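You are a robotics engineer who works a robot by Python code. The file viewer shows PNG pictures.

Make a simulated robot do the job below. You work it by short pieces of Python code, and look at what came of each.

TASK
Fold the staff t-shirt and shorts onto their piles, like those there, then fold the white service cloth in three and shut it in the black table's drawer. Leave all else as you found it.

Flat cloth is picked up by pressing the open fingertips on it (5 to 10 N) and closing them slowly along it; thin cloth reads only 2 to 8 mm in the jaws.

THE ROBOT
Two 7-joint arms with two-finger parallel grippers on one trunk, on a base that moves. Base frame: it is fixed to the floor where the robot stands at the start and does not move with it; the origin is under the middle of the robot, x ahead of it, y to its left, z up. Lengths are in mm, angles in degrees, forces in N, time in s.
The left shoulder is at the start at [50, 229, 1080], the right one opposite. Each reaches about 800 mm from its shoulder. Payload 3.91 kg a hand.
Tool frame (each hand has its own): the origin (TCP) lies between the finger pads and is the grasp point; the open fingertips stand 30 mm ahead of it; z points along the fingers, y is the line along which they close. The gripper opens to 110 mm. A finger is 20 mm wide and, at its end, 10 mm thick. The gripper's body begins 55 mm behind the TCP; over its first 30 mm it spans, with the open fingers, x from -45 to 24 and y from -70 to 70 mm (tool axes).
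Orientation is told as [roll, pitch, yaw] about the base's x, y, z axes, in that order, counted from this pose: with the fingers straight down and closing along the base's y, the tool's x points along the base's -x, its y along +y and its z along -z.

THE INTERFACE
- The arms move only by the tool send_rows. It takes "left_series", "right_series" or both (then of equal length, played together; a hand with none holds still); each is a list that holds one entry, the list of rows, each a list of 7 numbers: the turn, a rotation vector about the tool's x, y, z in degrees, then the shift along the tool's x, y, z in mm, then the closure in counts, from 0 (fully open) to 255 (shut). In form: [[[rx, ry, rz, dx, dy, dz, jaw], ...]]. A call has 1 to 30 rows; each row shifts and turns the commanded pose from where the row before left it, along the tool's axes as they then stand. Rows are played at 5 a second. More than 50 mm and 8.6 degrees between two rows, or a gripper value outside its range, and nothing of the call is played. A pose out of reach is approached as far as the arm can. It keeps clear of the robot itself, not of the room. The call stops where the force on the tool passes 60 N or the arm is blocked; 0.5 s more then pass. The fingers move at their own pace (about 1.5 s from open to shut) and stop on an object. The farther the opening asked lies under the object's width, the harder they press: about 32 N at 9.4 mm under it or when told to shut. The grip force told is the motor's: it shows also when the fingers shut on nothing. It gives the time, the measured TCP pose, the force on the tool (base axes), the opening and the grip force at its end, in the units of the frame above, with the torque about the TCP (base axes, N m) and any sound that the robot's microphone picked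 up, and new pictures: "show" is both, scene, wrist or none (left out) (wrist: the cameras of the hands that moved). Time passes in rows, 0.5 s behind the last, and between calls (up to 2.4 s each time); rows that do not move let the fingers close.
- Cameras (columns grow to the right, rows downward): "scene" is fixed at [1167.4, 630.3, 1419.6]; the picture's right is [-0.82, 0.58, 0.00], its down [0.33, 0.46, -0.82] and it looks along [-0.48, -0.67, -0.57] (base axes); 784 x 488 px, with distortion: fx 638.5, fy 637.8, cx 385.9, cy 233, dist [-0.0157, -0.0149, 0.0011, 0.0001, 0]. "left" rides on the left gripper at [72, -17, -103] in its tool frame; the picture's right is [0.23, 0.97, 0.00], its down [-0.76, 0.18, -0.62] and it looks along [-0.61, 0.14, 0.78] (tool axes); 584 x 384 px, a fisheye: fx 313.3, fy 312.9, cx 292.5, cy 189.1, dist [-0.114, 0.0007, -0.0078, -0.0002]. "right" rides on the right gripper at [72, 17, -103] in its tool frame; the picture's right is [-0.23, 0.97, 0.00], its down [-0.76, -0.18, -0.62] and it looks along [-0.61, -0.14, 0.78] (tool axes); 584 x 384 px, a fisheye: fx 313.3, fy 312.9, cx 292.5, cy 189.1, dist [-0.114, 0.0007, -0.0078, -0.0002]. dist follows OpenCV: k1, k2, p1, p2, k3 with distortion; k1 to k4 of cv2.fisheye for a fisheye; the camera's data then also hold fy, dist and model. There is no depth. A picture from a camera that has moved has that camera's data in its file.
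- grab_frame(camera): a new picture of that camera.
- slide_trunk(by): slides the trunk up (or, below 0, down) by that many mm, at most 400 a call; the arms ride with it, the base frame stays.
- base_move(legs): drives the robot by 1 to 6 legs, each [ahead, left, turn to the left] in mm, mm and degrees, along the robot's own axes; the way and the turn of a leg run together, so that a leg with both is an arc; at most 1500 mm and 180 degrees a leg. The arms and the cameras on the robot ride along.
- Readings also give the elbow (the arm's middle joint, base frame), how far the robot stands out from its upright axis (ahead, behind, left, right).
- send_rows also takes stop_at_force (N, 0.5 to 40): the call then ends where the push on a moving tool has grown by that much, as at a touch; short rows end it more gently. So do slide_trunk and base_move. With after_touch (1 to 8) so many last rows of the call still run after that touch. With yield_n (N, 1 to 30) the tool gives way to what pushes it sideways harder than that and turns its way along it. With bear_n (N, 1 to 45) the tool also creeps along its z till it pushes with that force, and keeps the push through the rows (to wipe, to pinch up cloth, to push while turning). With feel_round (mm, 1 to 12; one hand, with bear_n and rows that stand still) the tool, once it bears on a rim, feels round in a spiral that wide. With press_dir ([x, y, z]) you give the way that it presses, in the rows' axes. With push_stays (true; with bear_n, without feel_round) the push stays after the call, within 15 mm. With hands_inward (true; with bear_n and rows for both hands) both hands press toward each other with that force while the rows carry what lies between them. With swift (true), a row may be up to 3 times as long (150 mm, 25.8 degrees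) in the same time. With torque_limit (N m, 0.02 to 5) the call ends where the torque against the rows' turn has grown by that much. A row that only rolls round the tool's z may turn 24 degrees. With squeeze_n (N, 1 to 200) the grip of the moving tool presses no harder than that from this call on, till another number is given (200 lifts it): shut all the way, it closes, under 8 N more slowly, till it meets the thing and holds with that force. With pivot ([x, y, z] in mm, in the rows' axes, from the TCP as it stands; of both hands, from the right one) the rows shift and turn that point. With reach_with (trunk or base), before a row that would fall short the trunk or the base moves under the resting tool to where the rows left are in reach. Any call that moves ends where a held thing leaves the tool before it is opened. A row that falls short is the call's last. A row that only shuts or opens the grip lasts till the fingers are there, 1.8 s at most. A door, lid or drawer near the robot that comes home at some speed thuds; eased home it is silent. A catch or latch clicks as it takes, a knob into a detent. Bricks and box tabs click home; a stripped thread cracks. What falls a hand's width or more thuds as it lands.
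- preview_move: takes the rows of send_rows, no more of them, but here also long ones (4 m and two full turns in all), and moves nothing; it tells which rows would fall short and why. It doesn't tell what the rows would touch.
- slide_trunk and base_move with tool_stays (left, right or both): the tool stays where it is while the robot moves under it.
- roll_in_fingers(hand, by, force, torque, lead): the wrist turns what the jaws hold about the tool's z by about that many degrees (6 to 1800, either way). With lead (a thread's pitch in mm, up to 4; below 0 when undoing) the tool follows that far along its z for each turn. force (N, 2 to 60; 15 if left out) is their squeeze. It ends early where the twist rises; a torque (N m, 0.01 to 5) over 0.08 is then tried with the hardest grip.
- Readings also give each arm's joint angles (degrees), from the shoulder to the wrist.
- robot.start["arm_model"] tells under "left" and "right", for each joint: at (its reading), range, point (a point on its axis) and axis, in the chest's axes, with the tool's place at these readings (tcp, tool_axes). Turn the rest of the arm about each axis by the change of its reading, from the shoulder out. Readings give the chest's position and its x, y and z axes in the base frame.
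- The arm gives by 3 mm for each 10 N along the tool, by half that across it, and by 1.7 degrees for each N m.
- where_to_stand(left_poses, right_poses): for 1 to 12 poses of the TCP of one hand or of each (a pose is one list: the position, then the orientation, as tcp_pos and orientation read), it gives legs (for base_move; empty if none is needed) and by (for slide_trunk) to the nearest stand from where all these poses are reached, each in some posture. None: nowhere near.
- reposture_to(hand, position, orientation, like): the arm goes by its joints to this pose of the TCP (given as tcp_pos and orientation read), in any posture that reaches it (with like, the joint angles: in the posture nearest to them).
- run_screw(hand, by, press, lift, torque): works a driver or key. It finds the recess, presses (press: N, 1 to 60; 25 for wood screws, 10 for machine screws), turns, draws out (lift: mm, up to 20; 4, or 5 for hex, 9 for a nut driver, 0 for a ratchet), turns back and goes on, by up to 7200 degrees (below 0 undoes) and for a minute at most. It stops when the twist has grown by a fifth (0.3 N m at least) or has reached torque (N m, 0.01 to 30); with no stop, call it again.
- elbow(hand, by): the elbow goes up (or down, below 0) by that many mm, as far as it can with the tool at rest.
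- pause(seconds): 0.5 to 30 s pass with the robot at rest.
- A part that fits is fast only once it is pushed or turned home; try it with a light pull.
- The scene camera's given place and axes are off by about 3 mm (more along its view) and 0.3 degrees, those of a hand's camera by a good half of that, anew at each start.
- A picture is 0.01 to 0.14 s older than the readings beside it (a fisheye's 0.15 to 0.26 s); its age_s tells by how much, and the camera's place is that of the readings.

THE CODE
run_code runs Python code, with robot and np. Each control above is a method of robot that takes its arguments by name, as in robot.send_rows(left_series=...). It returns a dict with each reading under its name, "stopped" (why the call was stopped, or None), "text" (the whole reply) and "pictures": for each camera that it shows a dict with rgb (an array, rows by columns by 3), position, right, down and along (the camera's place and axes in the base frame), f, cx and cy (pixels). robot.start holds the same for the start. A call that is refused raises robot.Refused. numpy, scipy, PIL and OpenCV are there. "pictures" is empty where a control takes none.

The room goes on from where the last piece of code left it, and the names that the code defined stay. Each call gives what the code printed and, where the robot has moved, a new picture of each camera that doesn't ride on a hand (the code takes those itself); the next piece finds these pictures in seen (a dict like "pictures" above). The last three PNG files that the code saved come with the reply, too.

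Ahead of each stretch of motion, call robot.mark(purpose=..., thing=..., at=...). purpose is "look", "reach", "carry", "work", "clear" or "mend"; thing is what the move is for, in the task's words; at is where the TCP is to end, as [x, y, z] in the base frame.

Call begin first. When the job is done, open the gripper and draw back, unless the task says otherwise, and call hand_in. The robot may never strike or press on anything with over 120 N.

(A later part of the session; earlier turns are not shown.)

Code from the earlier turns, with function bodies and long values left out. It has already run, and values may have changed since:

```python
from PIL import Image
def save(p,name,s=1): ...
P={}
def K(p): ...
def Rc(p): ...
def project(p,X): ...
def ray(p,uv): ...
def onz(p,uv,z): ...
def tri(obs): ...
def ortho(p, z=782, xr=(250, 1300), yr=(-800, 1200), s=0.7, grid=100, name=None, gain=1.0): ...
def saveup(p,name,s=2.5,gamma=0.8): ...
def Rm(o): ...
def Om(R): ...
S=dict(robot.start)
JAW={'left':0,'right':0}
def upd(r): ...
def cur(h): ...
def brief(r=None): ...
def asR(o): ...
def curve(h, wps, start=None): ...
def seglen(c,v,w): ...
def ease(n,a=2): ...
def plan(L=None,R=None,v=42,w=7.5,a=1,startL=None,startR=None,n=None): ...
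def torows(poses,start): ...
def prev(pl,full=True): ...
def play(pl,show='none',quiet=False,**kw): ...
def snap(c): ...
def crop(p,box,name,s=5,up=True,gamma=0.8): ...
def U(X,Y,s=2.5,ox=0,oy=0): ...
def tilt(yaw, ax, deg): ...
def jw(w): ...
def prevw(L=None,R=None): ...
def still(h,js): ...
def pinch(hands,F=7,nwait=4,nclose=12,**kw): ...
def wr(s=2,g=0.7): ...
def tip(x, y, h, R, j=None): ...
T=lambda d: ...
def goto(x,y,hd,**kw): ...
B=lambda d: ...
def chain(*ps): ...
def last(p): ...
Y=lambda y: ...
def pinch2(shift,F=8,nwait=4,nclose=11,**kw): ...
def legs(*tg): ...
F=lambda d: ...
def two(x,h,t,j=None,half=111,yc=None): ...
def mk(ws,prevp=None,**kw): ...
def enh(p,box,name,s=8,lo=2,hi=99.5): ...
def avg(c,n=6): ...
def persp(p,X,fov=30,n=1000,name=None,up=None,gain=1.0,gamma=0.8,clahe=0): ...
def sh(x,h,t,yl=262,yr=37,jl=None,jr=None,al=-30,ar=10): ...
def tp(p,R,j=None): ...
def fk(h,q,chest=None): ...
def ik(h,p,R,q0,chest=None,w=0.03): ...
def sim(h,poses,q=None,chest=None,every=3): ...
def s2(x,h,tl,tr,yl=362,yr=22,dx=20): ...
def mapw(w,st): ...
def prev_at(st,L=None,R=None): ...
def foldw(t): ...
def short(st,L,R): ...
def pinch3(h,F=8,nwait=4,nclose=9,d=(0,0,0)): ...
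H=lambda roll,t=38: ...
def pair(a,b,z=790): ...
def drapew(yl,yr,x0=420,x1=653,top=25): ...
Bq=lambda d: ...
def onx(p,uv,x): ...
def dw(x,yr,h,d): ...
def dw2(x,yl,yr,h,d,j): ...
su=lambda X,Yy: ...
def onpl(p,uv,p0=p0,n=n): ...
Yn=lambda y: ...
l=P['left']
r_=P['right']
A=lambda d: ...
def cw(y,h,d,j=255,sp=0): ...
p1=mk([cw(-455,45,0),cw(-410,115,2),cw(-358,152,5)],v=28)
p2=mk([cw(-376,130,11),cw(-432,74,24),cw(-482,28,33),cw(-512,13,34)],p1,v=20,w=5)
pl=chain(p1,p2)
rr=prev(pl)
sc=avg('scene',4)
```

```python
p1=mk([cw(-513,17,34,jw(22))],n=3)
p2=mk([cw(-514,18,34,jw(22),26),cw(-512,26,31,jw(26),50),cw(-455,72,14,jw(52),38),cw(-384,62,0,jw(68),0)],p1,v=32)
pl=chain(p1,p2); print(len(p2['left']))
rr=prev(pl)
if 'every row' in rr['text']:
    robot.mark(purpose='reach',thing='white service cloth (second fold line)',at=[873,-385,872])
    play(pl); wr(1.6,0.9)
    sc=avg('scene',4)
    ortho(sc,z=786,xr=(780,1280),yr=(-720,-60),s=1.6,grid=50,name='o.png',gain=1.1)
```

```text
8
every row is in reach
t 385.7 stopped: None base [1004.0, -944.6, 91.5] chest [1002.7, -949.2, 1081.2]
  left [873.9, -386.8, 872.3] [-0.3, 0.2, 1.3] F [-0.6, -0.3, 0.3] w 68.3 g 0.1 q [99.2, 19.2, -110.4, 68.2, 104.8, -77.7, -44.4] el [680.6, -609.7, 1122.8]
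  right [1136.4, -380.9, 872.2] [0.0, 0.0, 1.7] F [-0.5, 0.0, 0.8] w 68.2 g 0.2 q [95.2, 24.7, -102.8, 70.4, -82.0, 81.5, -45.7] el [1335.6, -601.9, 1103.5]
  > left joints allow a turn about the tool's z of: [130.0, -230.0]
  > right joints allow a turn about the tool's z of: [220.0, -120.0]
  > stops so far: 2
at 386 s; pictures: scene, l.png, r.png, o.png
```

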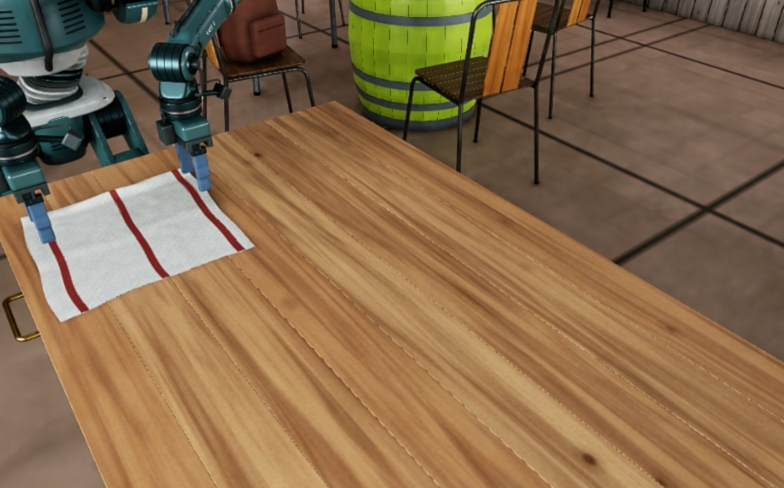

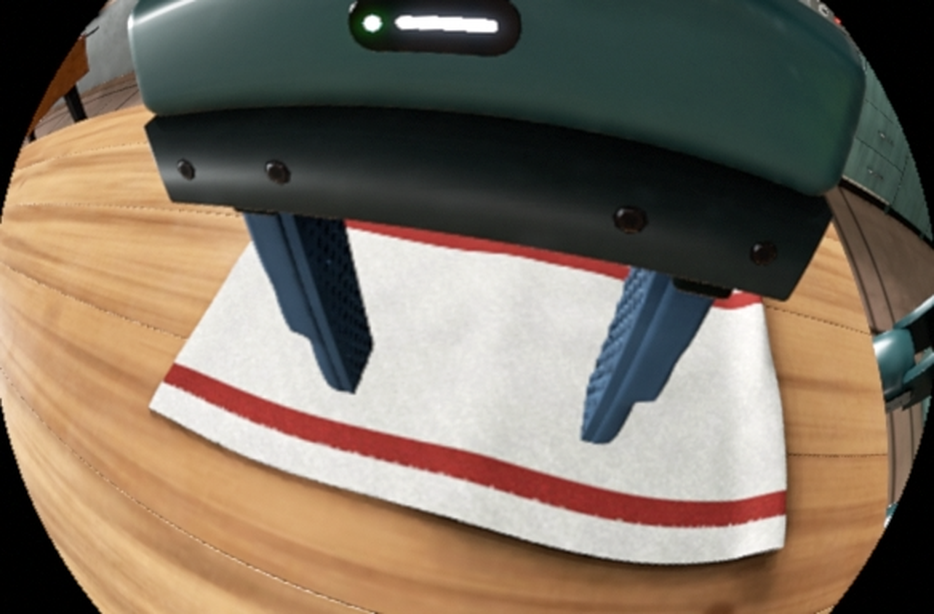

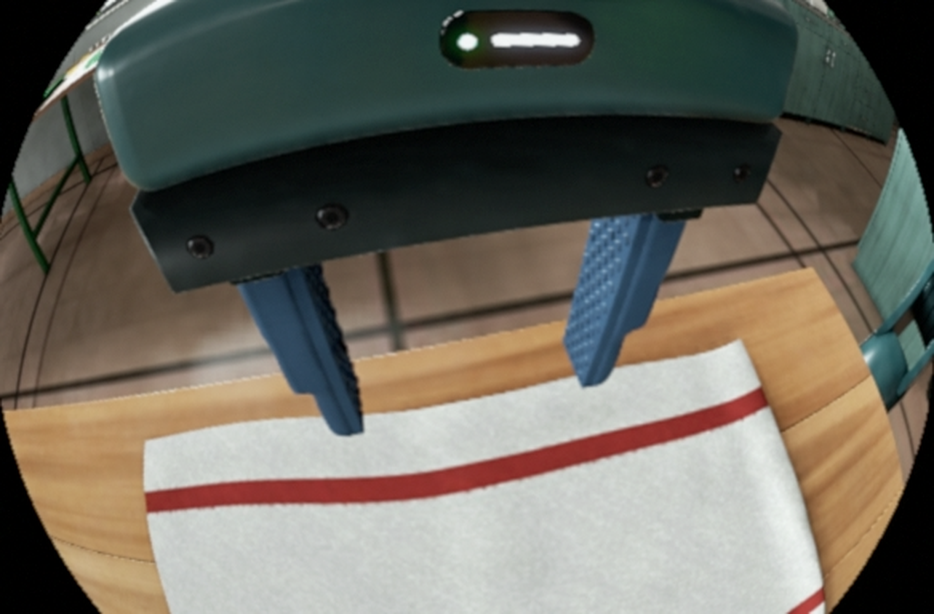

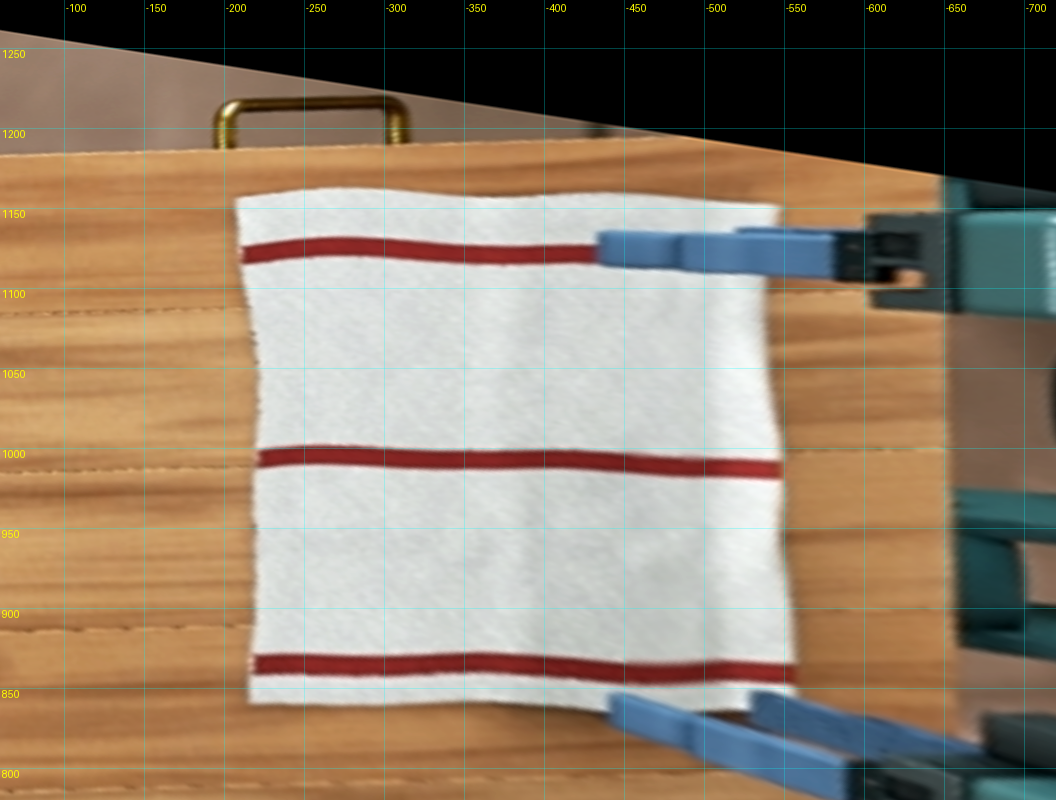

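```python
l=avg('left',12); r_=avg('right',12)
print('L far',onz(l,U(172,372,1.6),782).round(),'fold',onz(l,U(786,503,1.6),790).round())
print('R far',onz(r_,U(147,503,1.6),782).round(),'fold',onz(r_,U(765,396,1.6),790).round())
ims=[]
for q in (l,r_):
    a=np.array(ortho(q,z=784,xr=(820,1200),yr=(-580,-190),s=2,grid=50)).astype(float)
    ims.append(np.clip((a-165)*4,0,255).astype(np.uint8))
Image.fromarray(np.concatenate(ims,1)).save('o.png')
```

```text
L far [ 871. -227.  782.] fold [ 871. -541.  790.]
R far [1128. -222.  782.] fold [1125. -530.  790.]
at 386 s; pictures: o.png
```

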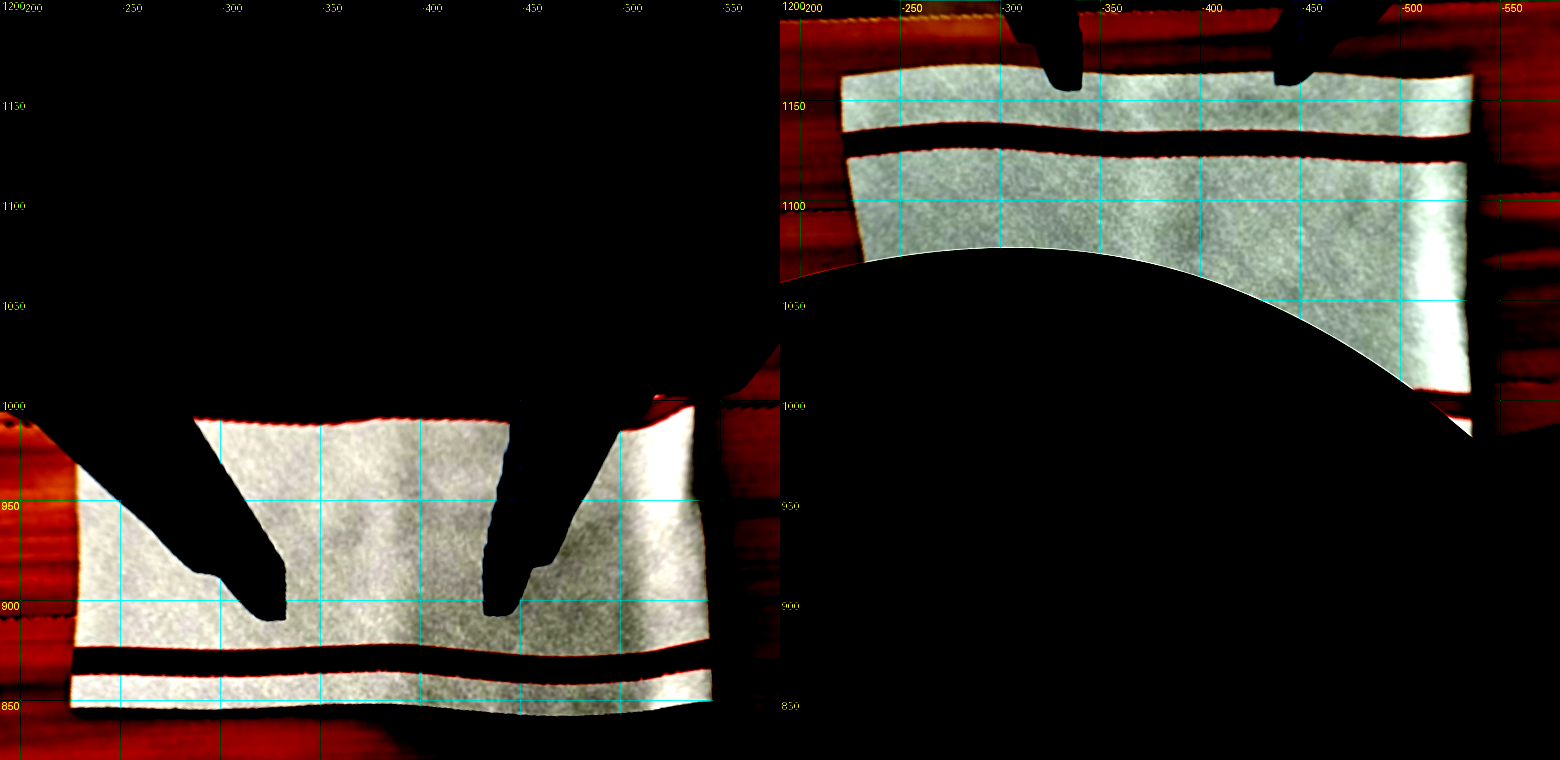

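```python
Rl=Y(1.5); j=jw(70)
pl=plan(L=[tip(873,-385.5,7,Rl,j)],R=[tip(1136.5,-379,7,Rl,j)],v=28)
robot.mark(purpose='reach',thing='white service cloth (second fold line)',at=[873,-385,812])
r=play(pl,quiet=True)
if not r['stopped']:
    pinch2({'left':[0,0.5,0],'right':[0,0.5,0]},F=8,nwait=3,nclose=10)
wr(1.6,0.9)
```

```text
t 396.7 stopped: None base [1004.0, -944.5, 91.5] chest [1003.8, -950.2, 1081.0]
  left [873.7, -385.9, 812.7] [0.2, 0.2, 1.7] F [0.1, -1.8, 6.5] w 8.8 g 26.0 q [92.9, 18.0, -111.7, 65.9, 101.3, -72.3, -44.1] el [691.1, -604.8, 1089.2]
  right [1136.0, -377.9, 813.1] [1.1, 0.1, 1.5] F [-1.9, 2.5, 8.3] w 4.1 g 5.1 q [89.2, 23.5, -104.4, 68.0, -85.7, 75.2, -45.9] el [1332.6, -599.8, 1072.8]
  > left joints allow a turn about the tool's z of: [120.0, -220.0]
  > right joints allow a turn about the tool's z of: [220.0, -120.0]
  > stops so far: 2
at 397 s; pictures: scene, l.png, r.png
```

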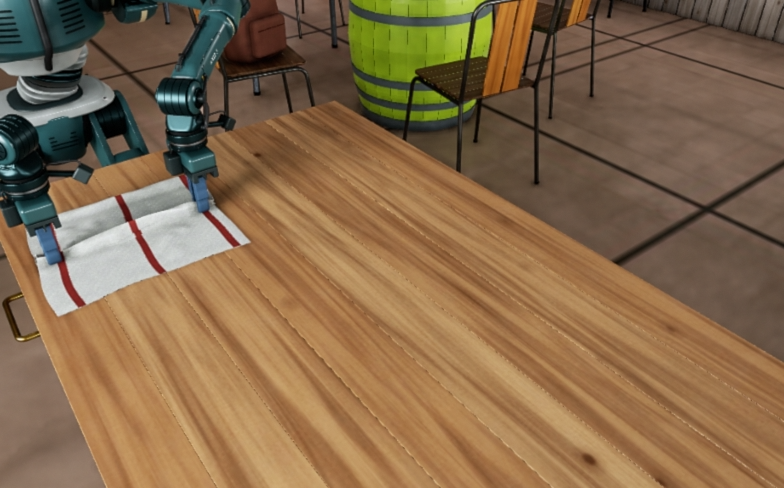

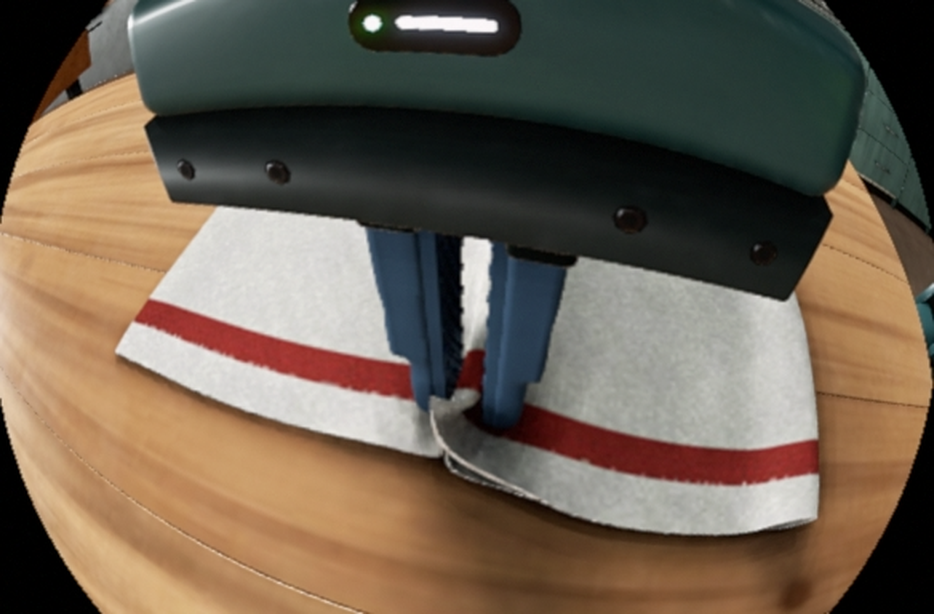

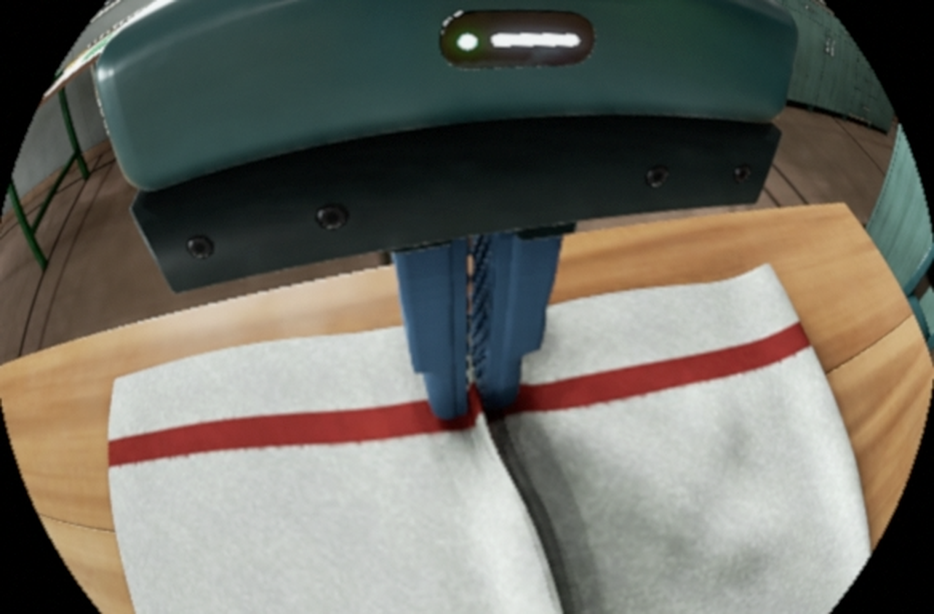

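```python
rr=upd(robot.grab_frame(camera='left')); print(S['t'],S['left_gripper_width'],S['left_grasp_force'],S['right_gripper_width'],S['right_grasp_force'])
l=avg('left',8); r_=avg('right',8)
print('L far',onz(l,U(140,310,1.6),782).round(),'fold',onz(l,U(818,456,1.6),790).round())
print('R far',onz(r_,U(109,452,1.6),782).round(),'fold',onz(r_,U(805,333,1.6),790).round())
a=np.concatenate([l['rgb'][::-1,::-1][190:350,220:380],r_['rgb'][::-1,::-1][190:350,220:380]],1)
Image.fromarray(a).resize((1600,800),Image.BICUBIC).save('w.png')
sc=avg('scene',6)
Image.fromarray(sc['rgb'][150:330,0:270]).resize((1350,900),Image.BICUBIC).save('s.png')
```

```text
396.7 8.8 26.0 4.1 5.1
L far [ 868. -242.  782.] fold [ 866. -512.  790.]
R far [1128. -237.  782.] fold [1120. -508.  790.]
at 397 s; pictures: w.png, s.png
```

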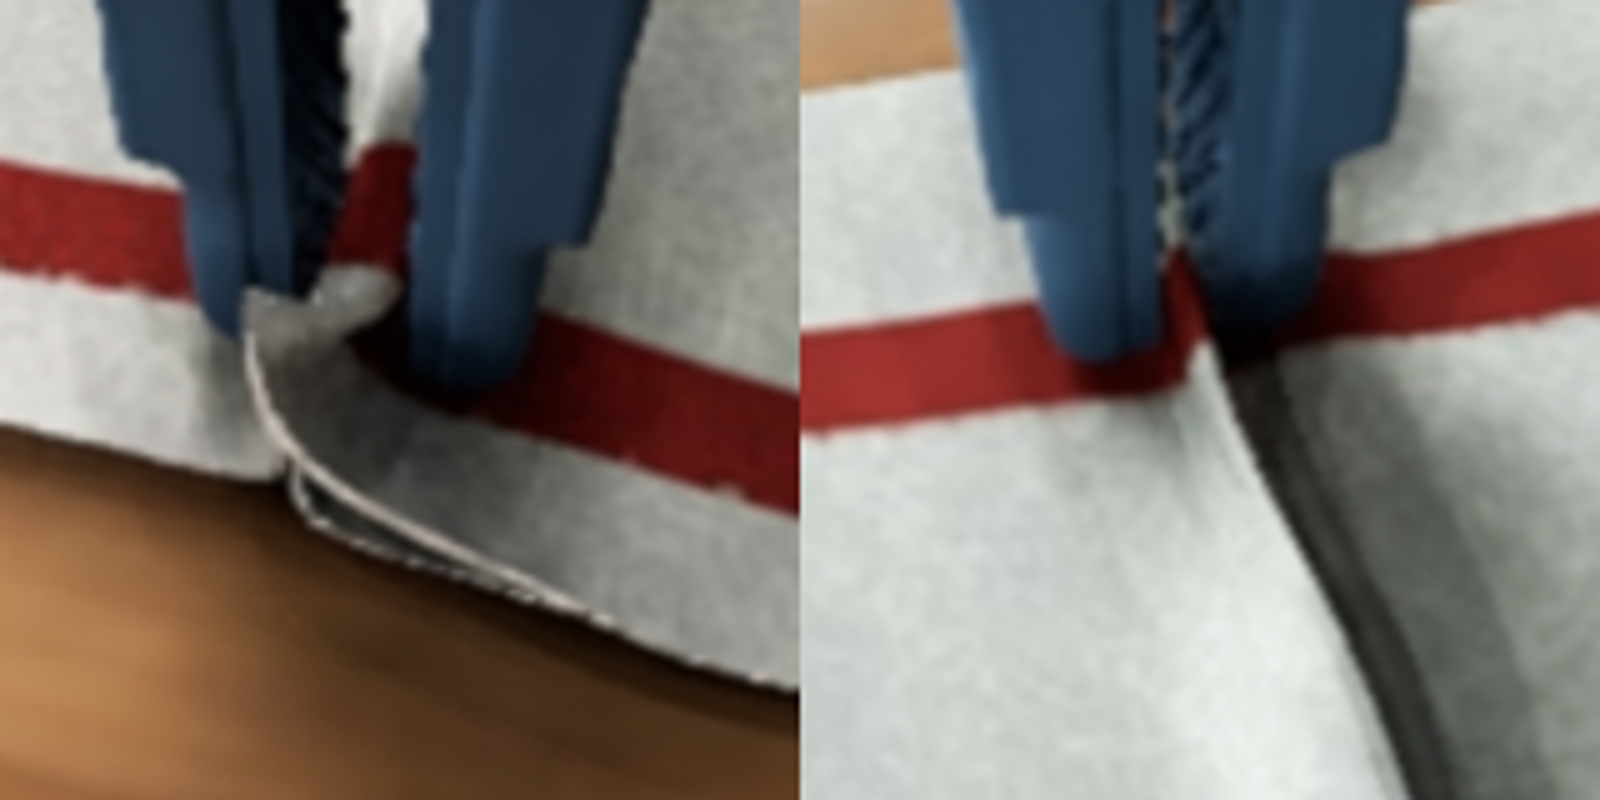

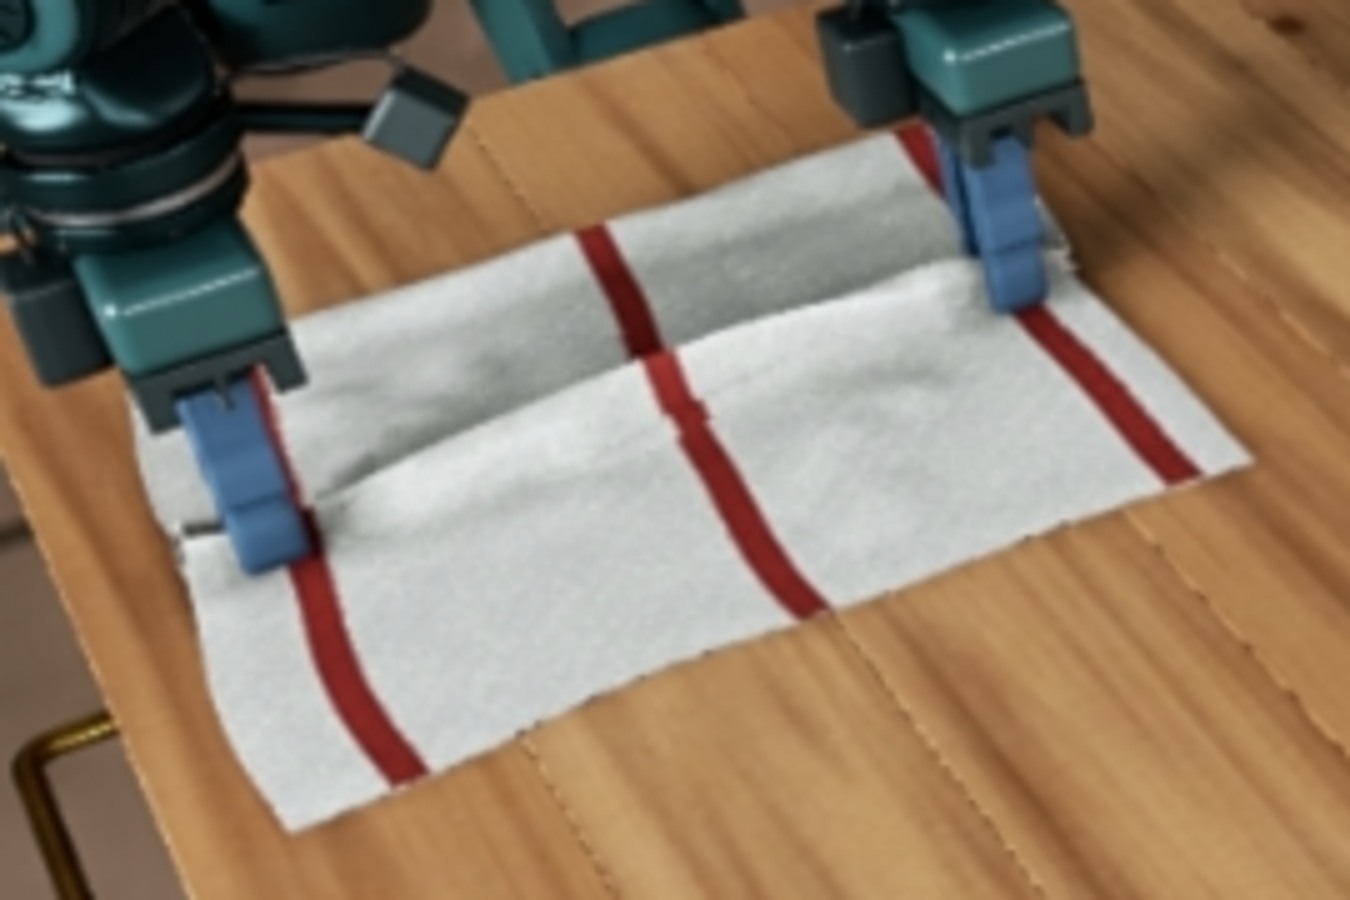

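```python
def cw(y,h,d,j=255,sp=0): return (tip(873-sp,y-3.5,h,A(d),j),tip(1136+sp,y+3.5,h,A(d),j))
p0=mk([cw(-382,3,0)],n=1)
p1=mk([cw(-384,20,0),cw(-392,72,0)],p0,v=18)
pl=chain(p0,p1)
robot.mark(purpose='work',thing='white service cloth (second fold)',at=[873,-395,882])
play(pl); wr(1.6,0.9)
sc=avg('scene',4)
Image.fromarray(sc['rgb'][120:330,0:280]).resize((1120,840),Image.BICUBIC).save('s.png')
```

```text
t 398.4 stopped: None base [1004.0, -944.5, 91.5] chest [1003.7, -947.5, 1079.8]
  left [872.5, -395.8, 877.0] [0.3, -0.1, 1.2] F [0.4, 0.6, -0.3] w 8.0 g 23.6 q [100.0, 21.1, -109.5, 71.9, 103.9, -77.9, -42.3] el [673.9, -614.6, 1128.0]
  right [1136.5, -387.2, 875.8] [-0.8, -0.1, 1.4] F [-0.5, 0.2, 0.1] w 2.2 g 32.2 q [95.2, 25.5, -101.8, 71.9, -81.9, 83.1, -44.6] el [1338.9, -602.8, 1102.1]
  > left joints allow a turn about the tool's z of: [130.0, -220.0]
  > right joints allow a turn about the tool's z of: [220.0, -120.0]
  > stops so far: 2
at 398 s; pictures: scene, l.png, r.png, s.png
```

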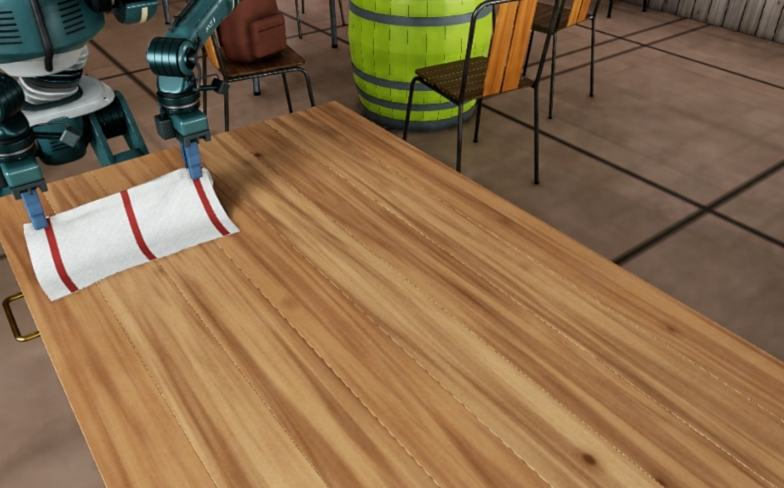

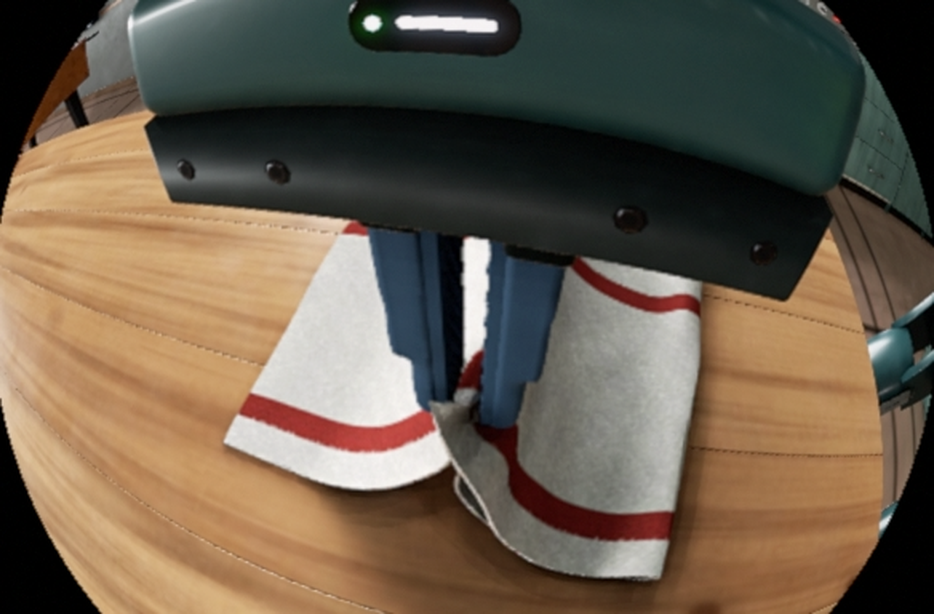

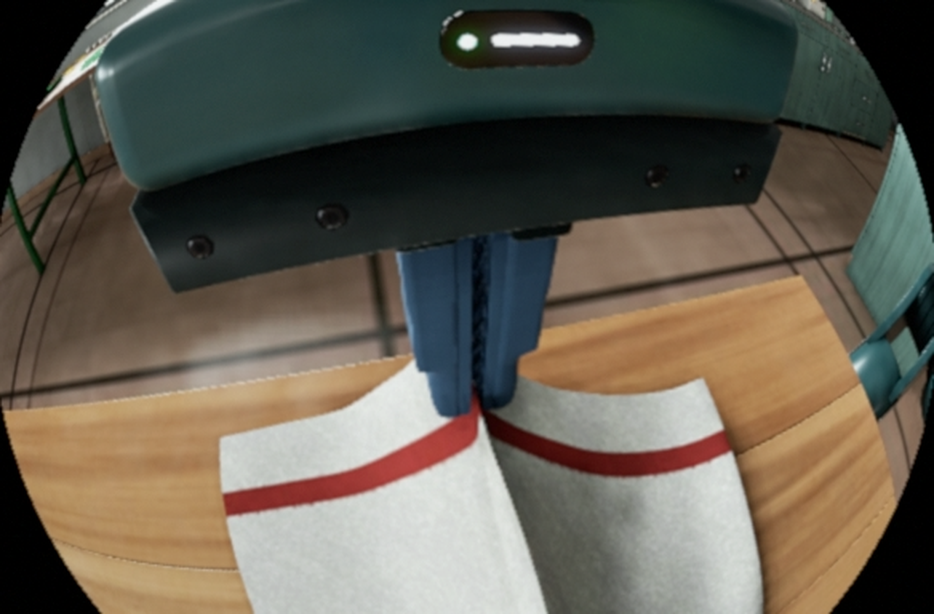

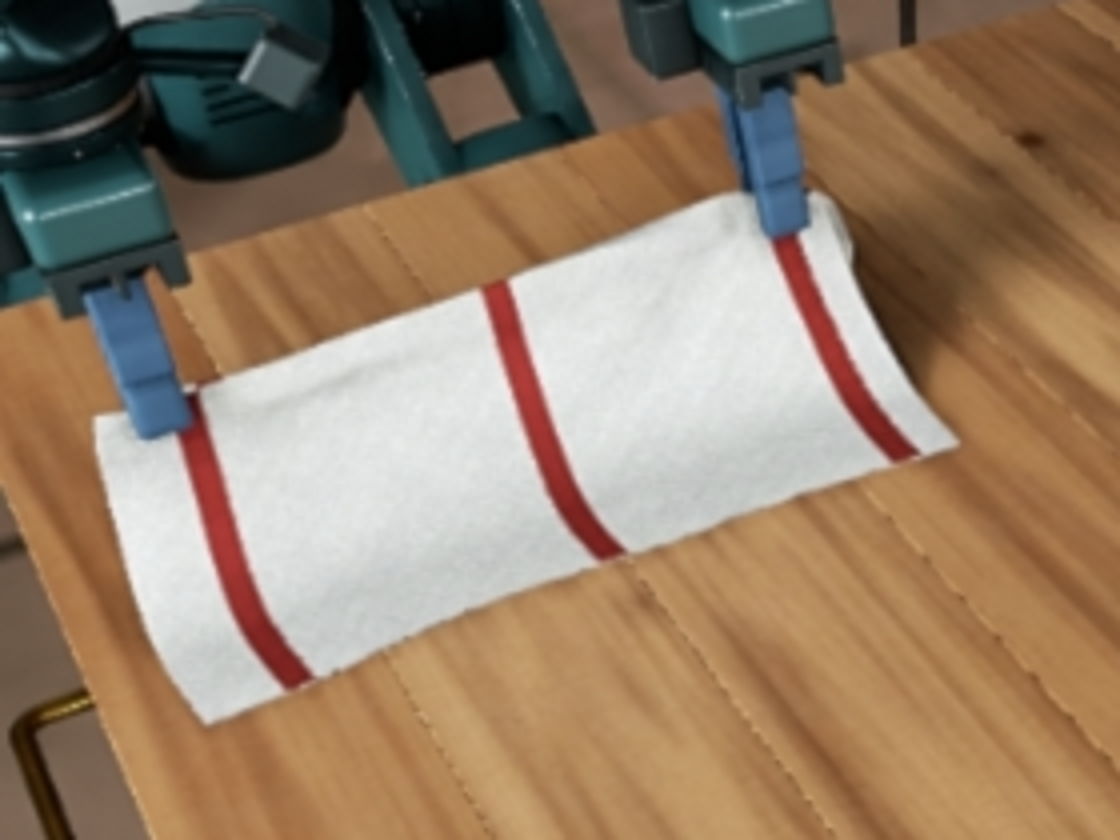

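```python
l=avg('left',8); r_=avg('right',8)
print('L far',onz(l,U(244,405,1.6),782).round(),'fold',onz(l,U(670,526,1.6),787).round())
print('R far',onz(r_,U(224,504,1.6),782).round(),'fold',onz(r_,U(728,441,1.6),787).round())
a=np.concatenate([l['rgb'][::-1,::-1][200:384,250:450],r_['rgb'][::-1,::-1][200:384,290:490]],1)
Image.fromarray(a).resize((1600,736),Image.BICUBIC).save('w.png')
Image.fromarray(np.concatenate([np.array(ortho(q,z=786,xr=(820,1200),yr=(-580,-240),s=2,grid=50)) for q in (l,r_)],1)).save('o.png')
```

```text
L far [ 870. -285.  782.] fold [ 858. -487.  787.]
R far [1130. -278.  782.] fold [1112. -511.  787.]
at 398 s; pictures: w.png, o.png
```

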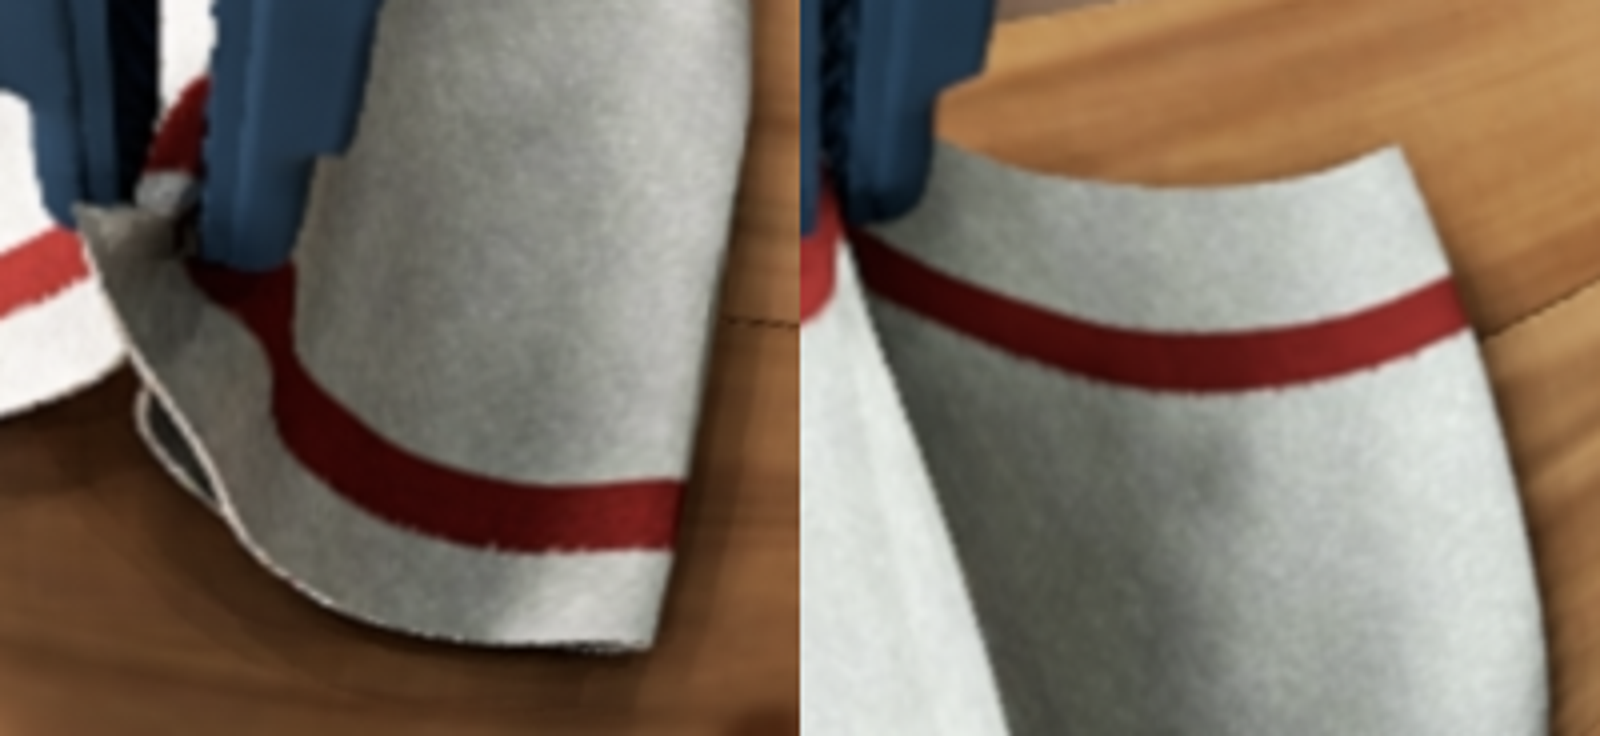

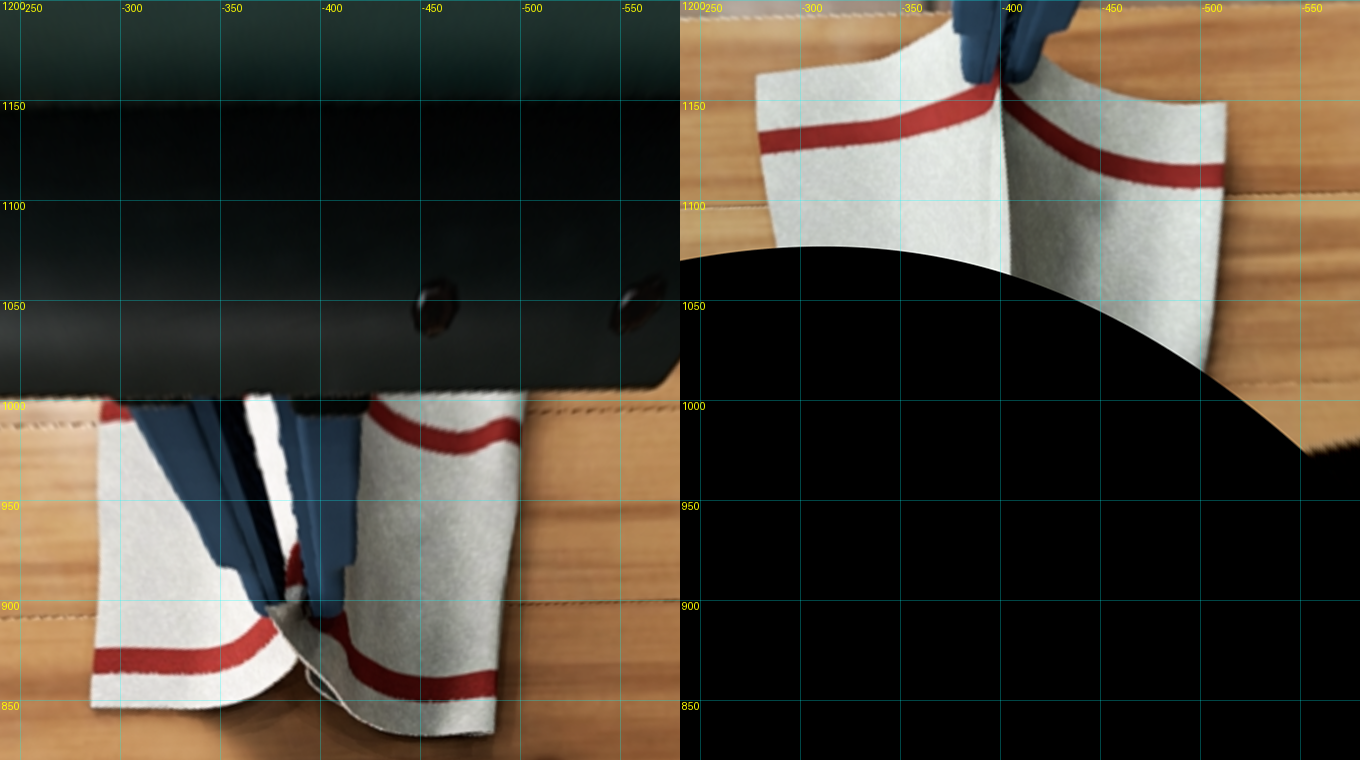

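```python
robot.mark(purpose='mend',thing='white service cloth (second fold line)',at=[873,-390,813])
pl=mk([cw(-387,7,-1)],v=16)
r=play(pl,quiet=True)
rows={h+'_series':[still(h,[255]*2)+still(h,[int(round(j)) for j in np.linspace(255,jw(94),9)[1:]])+still(h,[int(round(jw(94)))]*1)] for h in('left','right')}
r=upd(robot.send_rows(bear_n=3,show='none',**rows)); JAW['left']=JAW['right']=int(round(jw(94))); brief(r)
wr(1.6,0.9)
sc=avg('scene',4)
Image.fromarray(sc['rgb'][120:330,0:280]).resize((1120,840),Image.BICUBIC).save('s.png')
```

```text
t 408.8 stopped: None base [1004.0, -944.5, 91.5] chest [1003.7, -947.8, 1080.0]
  left [871.4, -390.7, 812.9] [-1.0, 0.1, 1.6] F [0.1, -0.5, 1.8] w 93.5 g 0.0 q [92.8, 18.5, -111.0, 66.4, 101.6, -73.6, -44.3] el [686.6, -605.0, 1088.6]
  right [1135.0, -383.9, 814.5] [-1.1, -0.1, 1.4] F [-0.5, 1.6, 1.9] w 94.2 g 0.1 q [89.0, 23.5, -103.3, 68.0, -84.9, 77.9, -46.0] el [1327.5, -599.1, 1071.5]
  > left joints allow a turn about the tool's z of: [120.0, -220.0]
  > right joints allow a turn about the tool's z of: [220.0, -120.0]
  > stops so far: 2
at 409 s; pictures: scene, l.png, r.png, s.png
```

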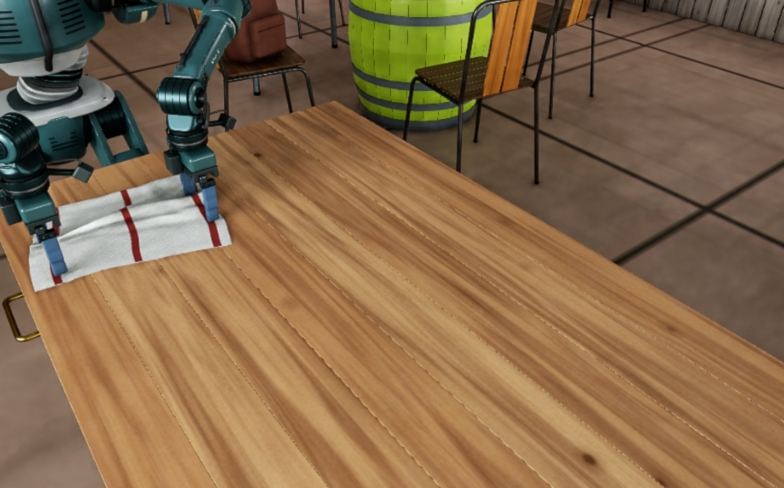

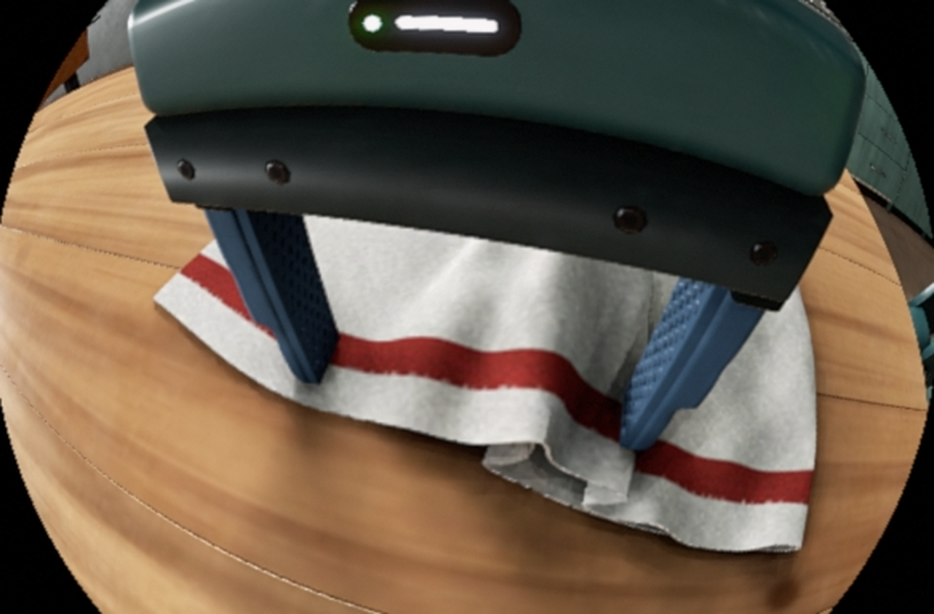

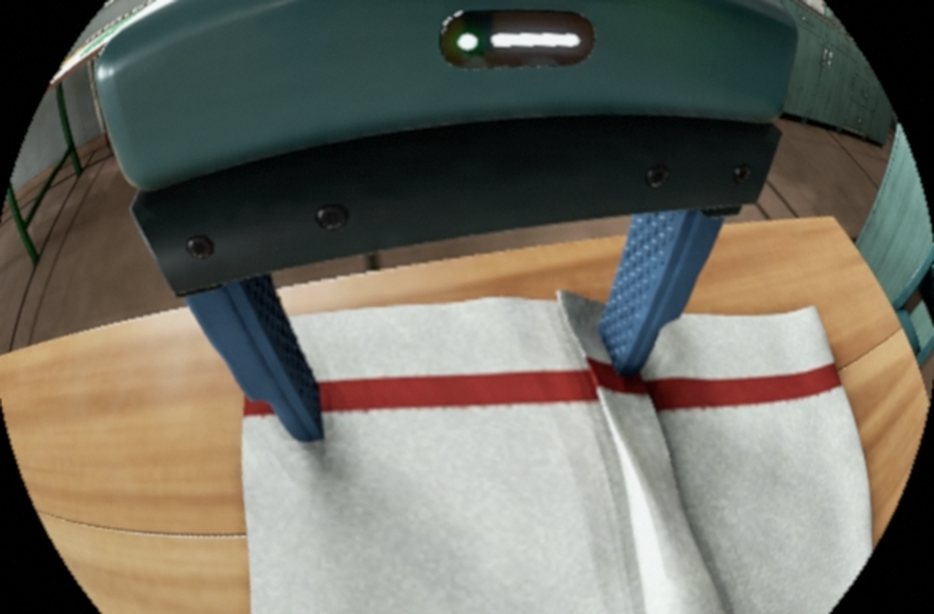

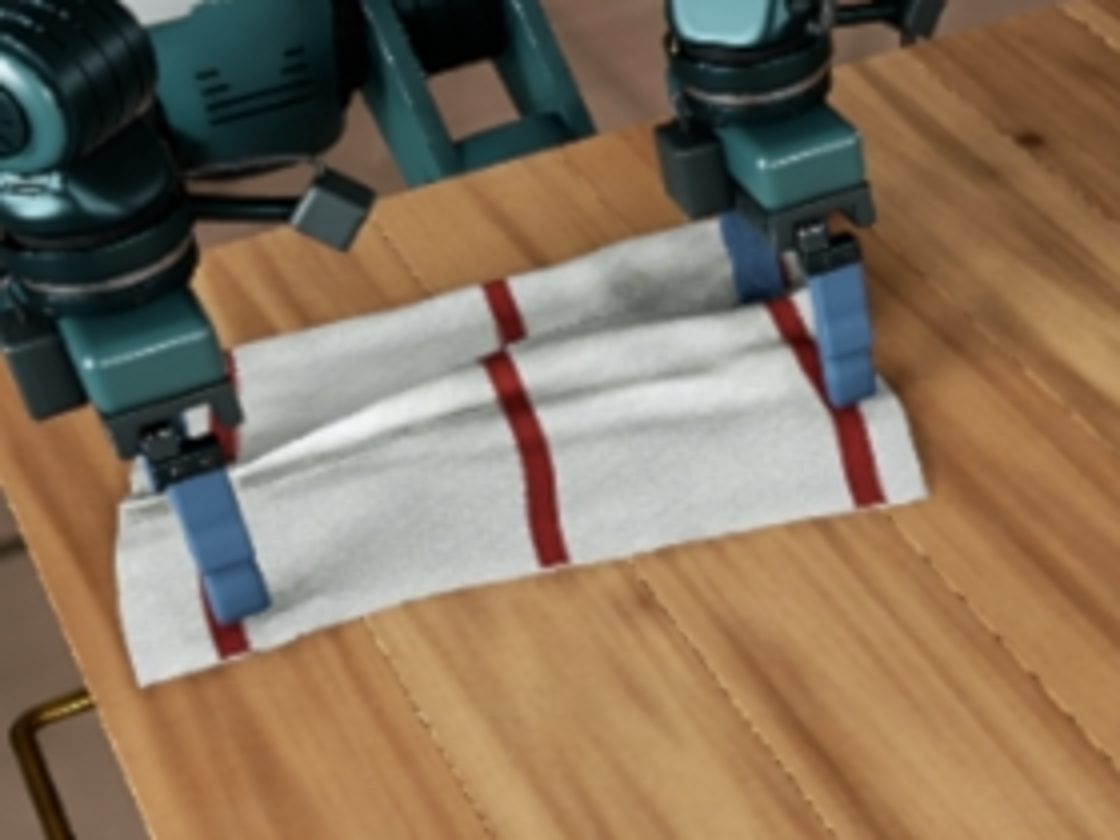

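```python
l=avg('left',6); r_=avg('right',6); sc=avg('scene',6)
Image.fromarray(np.concatenate([np.array(ortho(q,z=782,xr=(800,1200),yr=(-560,-220),s=1.7,grid=50)) for q in (l,r_,sc)],1)).save('o.png')
print('L corner',onz(l,U(154,299,1.6),782).round(),'stripe',onz(l,U(190,264,1.6),782).round())
print('R stripe',onz(r_,U(245,407,1.6),782).round(),'edge',onz(r_,U(244,480,1.6),782).round())
```

```text
L corner [ 874. -254.  782.] stripe [ 896. -262.  782.]
R stripe [1142. -311.  782.] edge [1115. -311.  782.]
at 409 s; pictures: o.png
```

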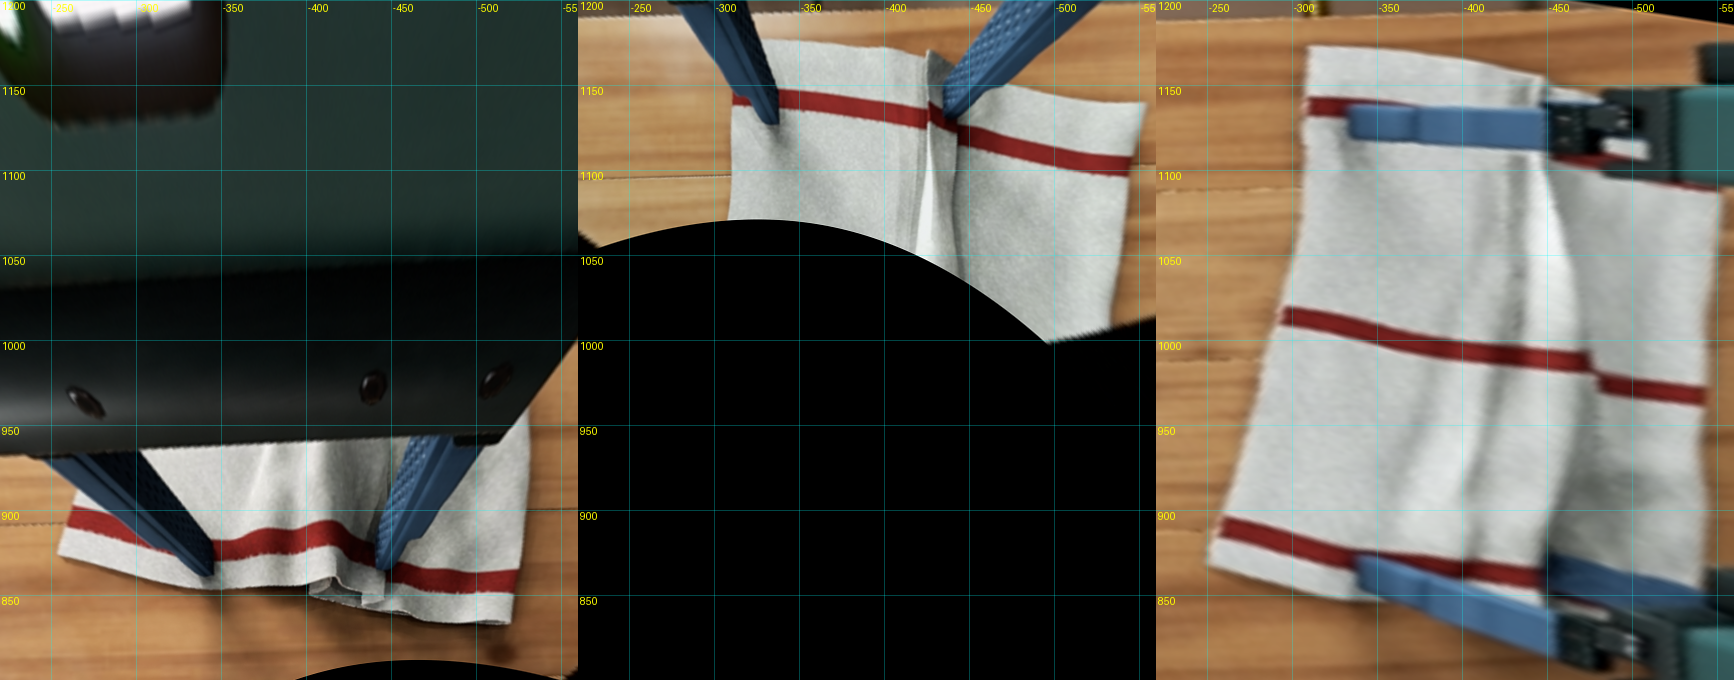

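```python
j=jw(46)
for y in (-294,-300,-306):
    rr=prevw(L=[tip(880,-350,40,Y(-8),j),tip(887,y,2,Y(-15),j)],R=[tip(1145,-360,40,Y(0),j),tip(1152,-346,2,Y(-1),j)])
```

```text
left hand would fall short: row 2 (row 2: the arm is stretched; short by 18.0 mm and 2.0 degrees; no clear posture reaches the last pose from here; it does with the base 100.0 mm ahead and 0.0 to the left; it does with the tool turned by [26.0, 15.0, 0.0] degrees about the base axes; with reach_with the robot looks for a place from which the rows are in reach)
left hand would fall short: row 2 (row 2: the arm is stretched; short by 11.0 mm and 1.0 degrees; no clear posture reaches the last pose from here; it does with the base 100.0 mm ahead and 0.0 to the left; it does with the tool turned by [26.0, 15.0, 0.0] degrees about the base axes; with reach_with the robot looks for a place from which the rows are in reach)
left hand would fall short: row 2 (row 2: joint 4 at its end (1 is at the shoulder); short by 5.0 mm and 0.0 degrees; the last pose is in reach with the trunk moved by -50.0 mm; with reach_with the robot looks for a place from which the rows are in reach)
at 409 s; pictures: scene
```

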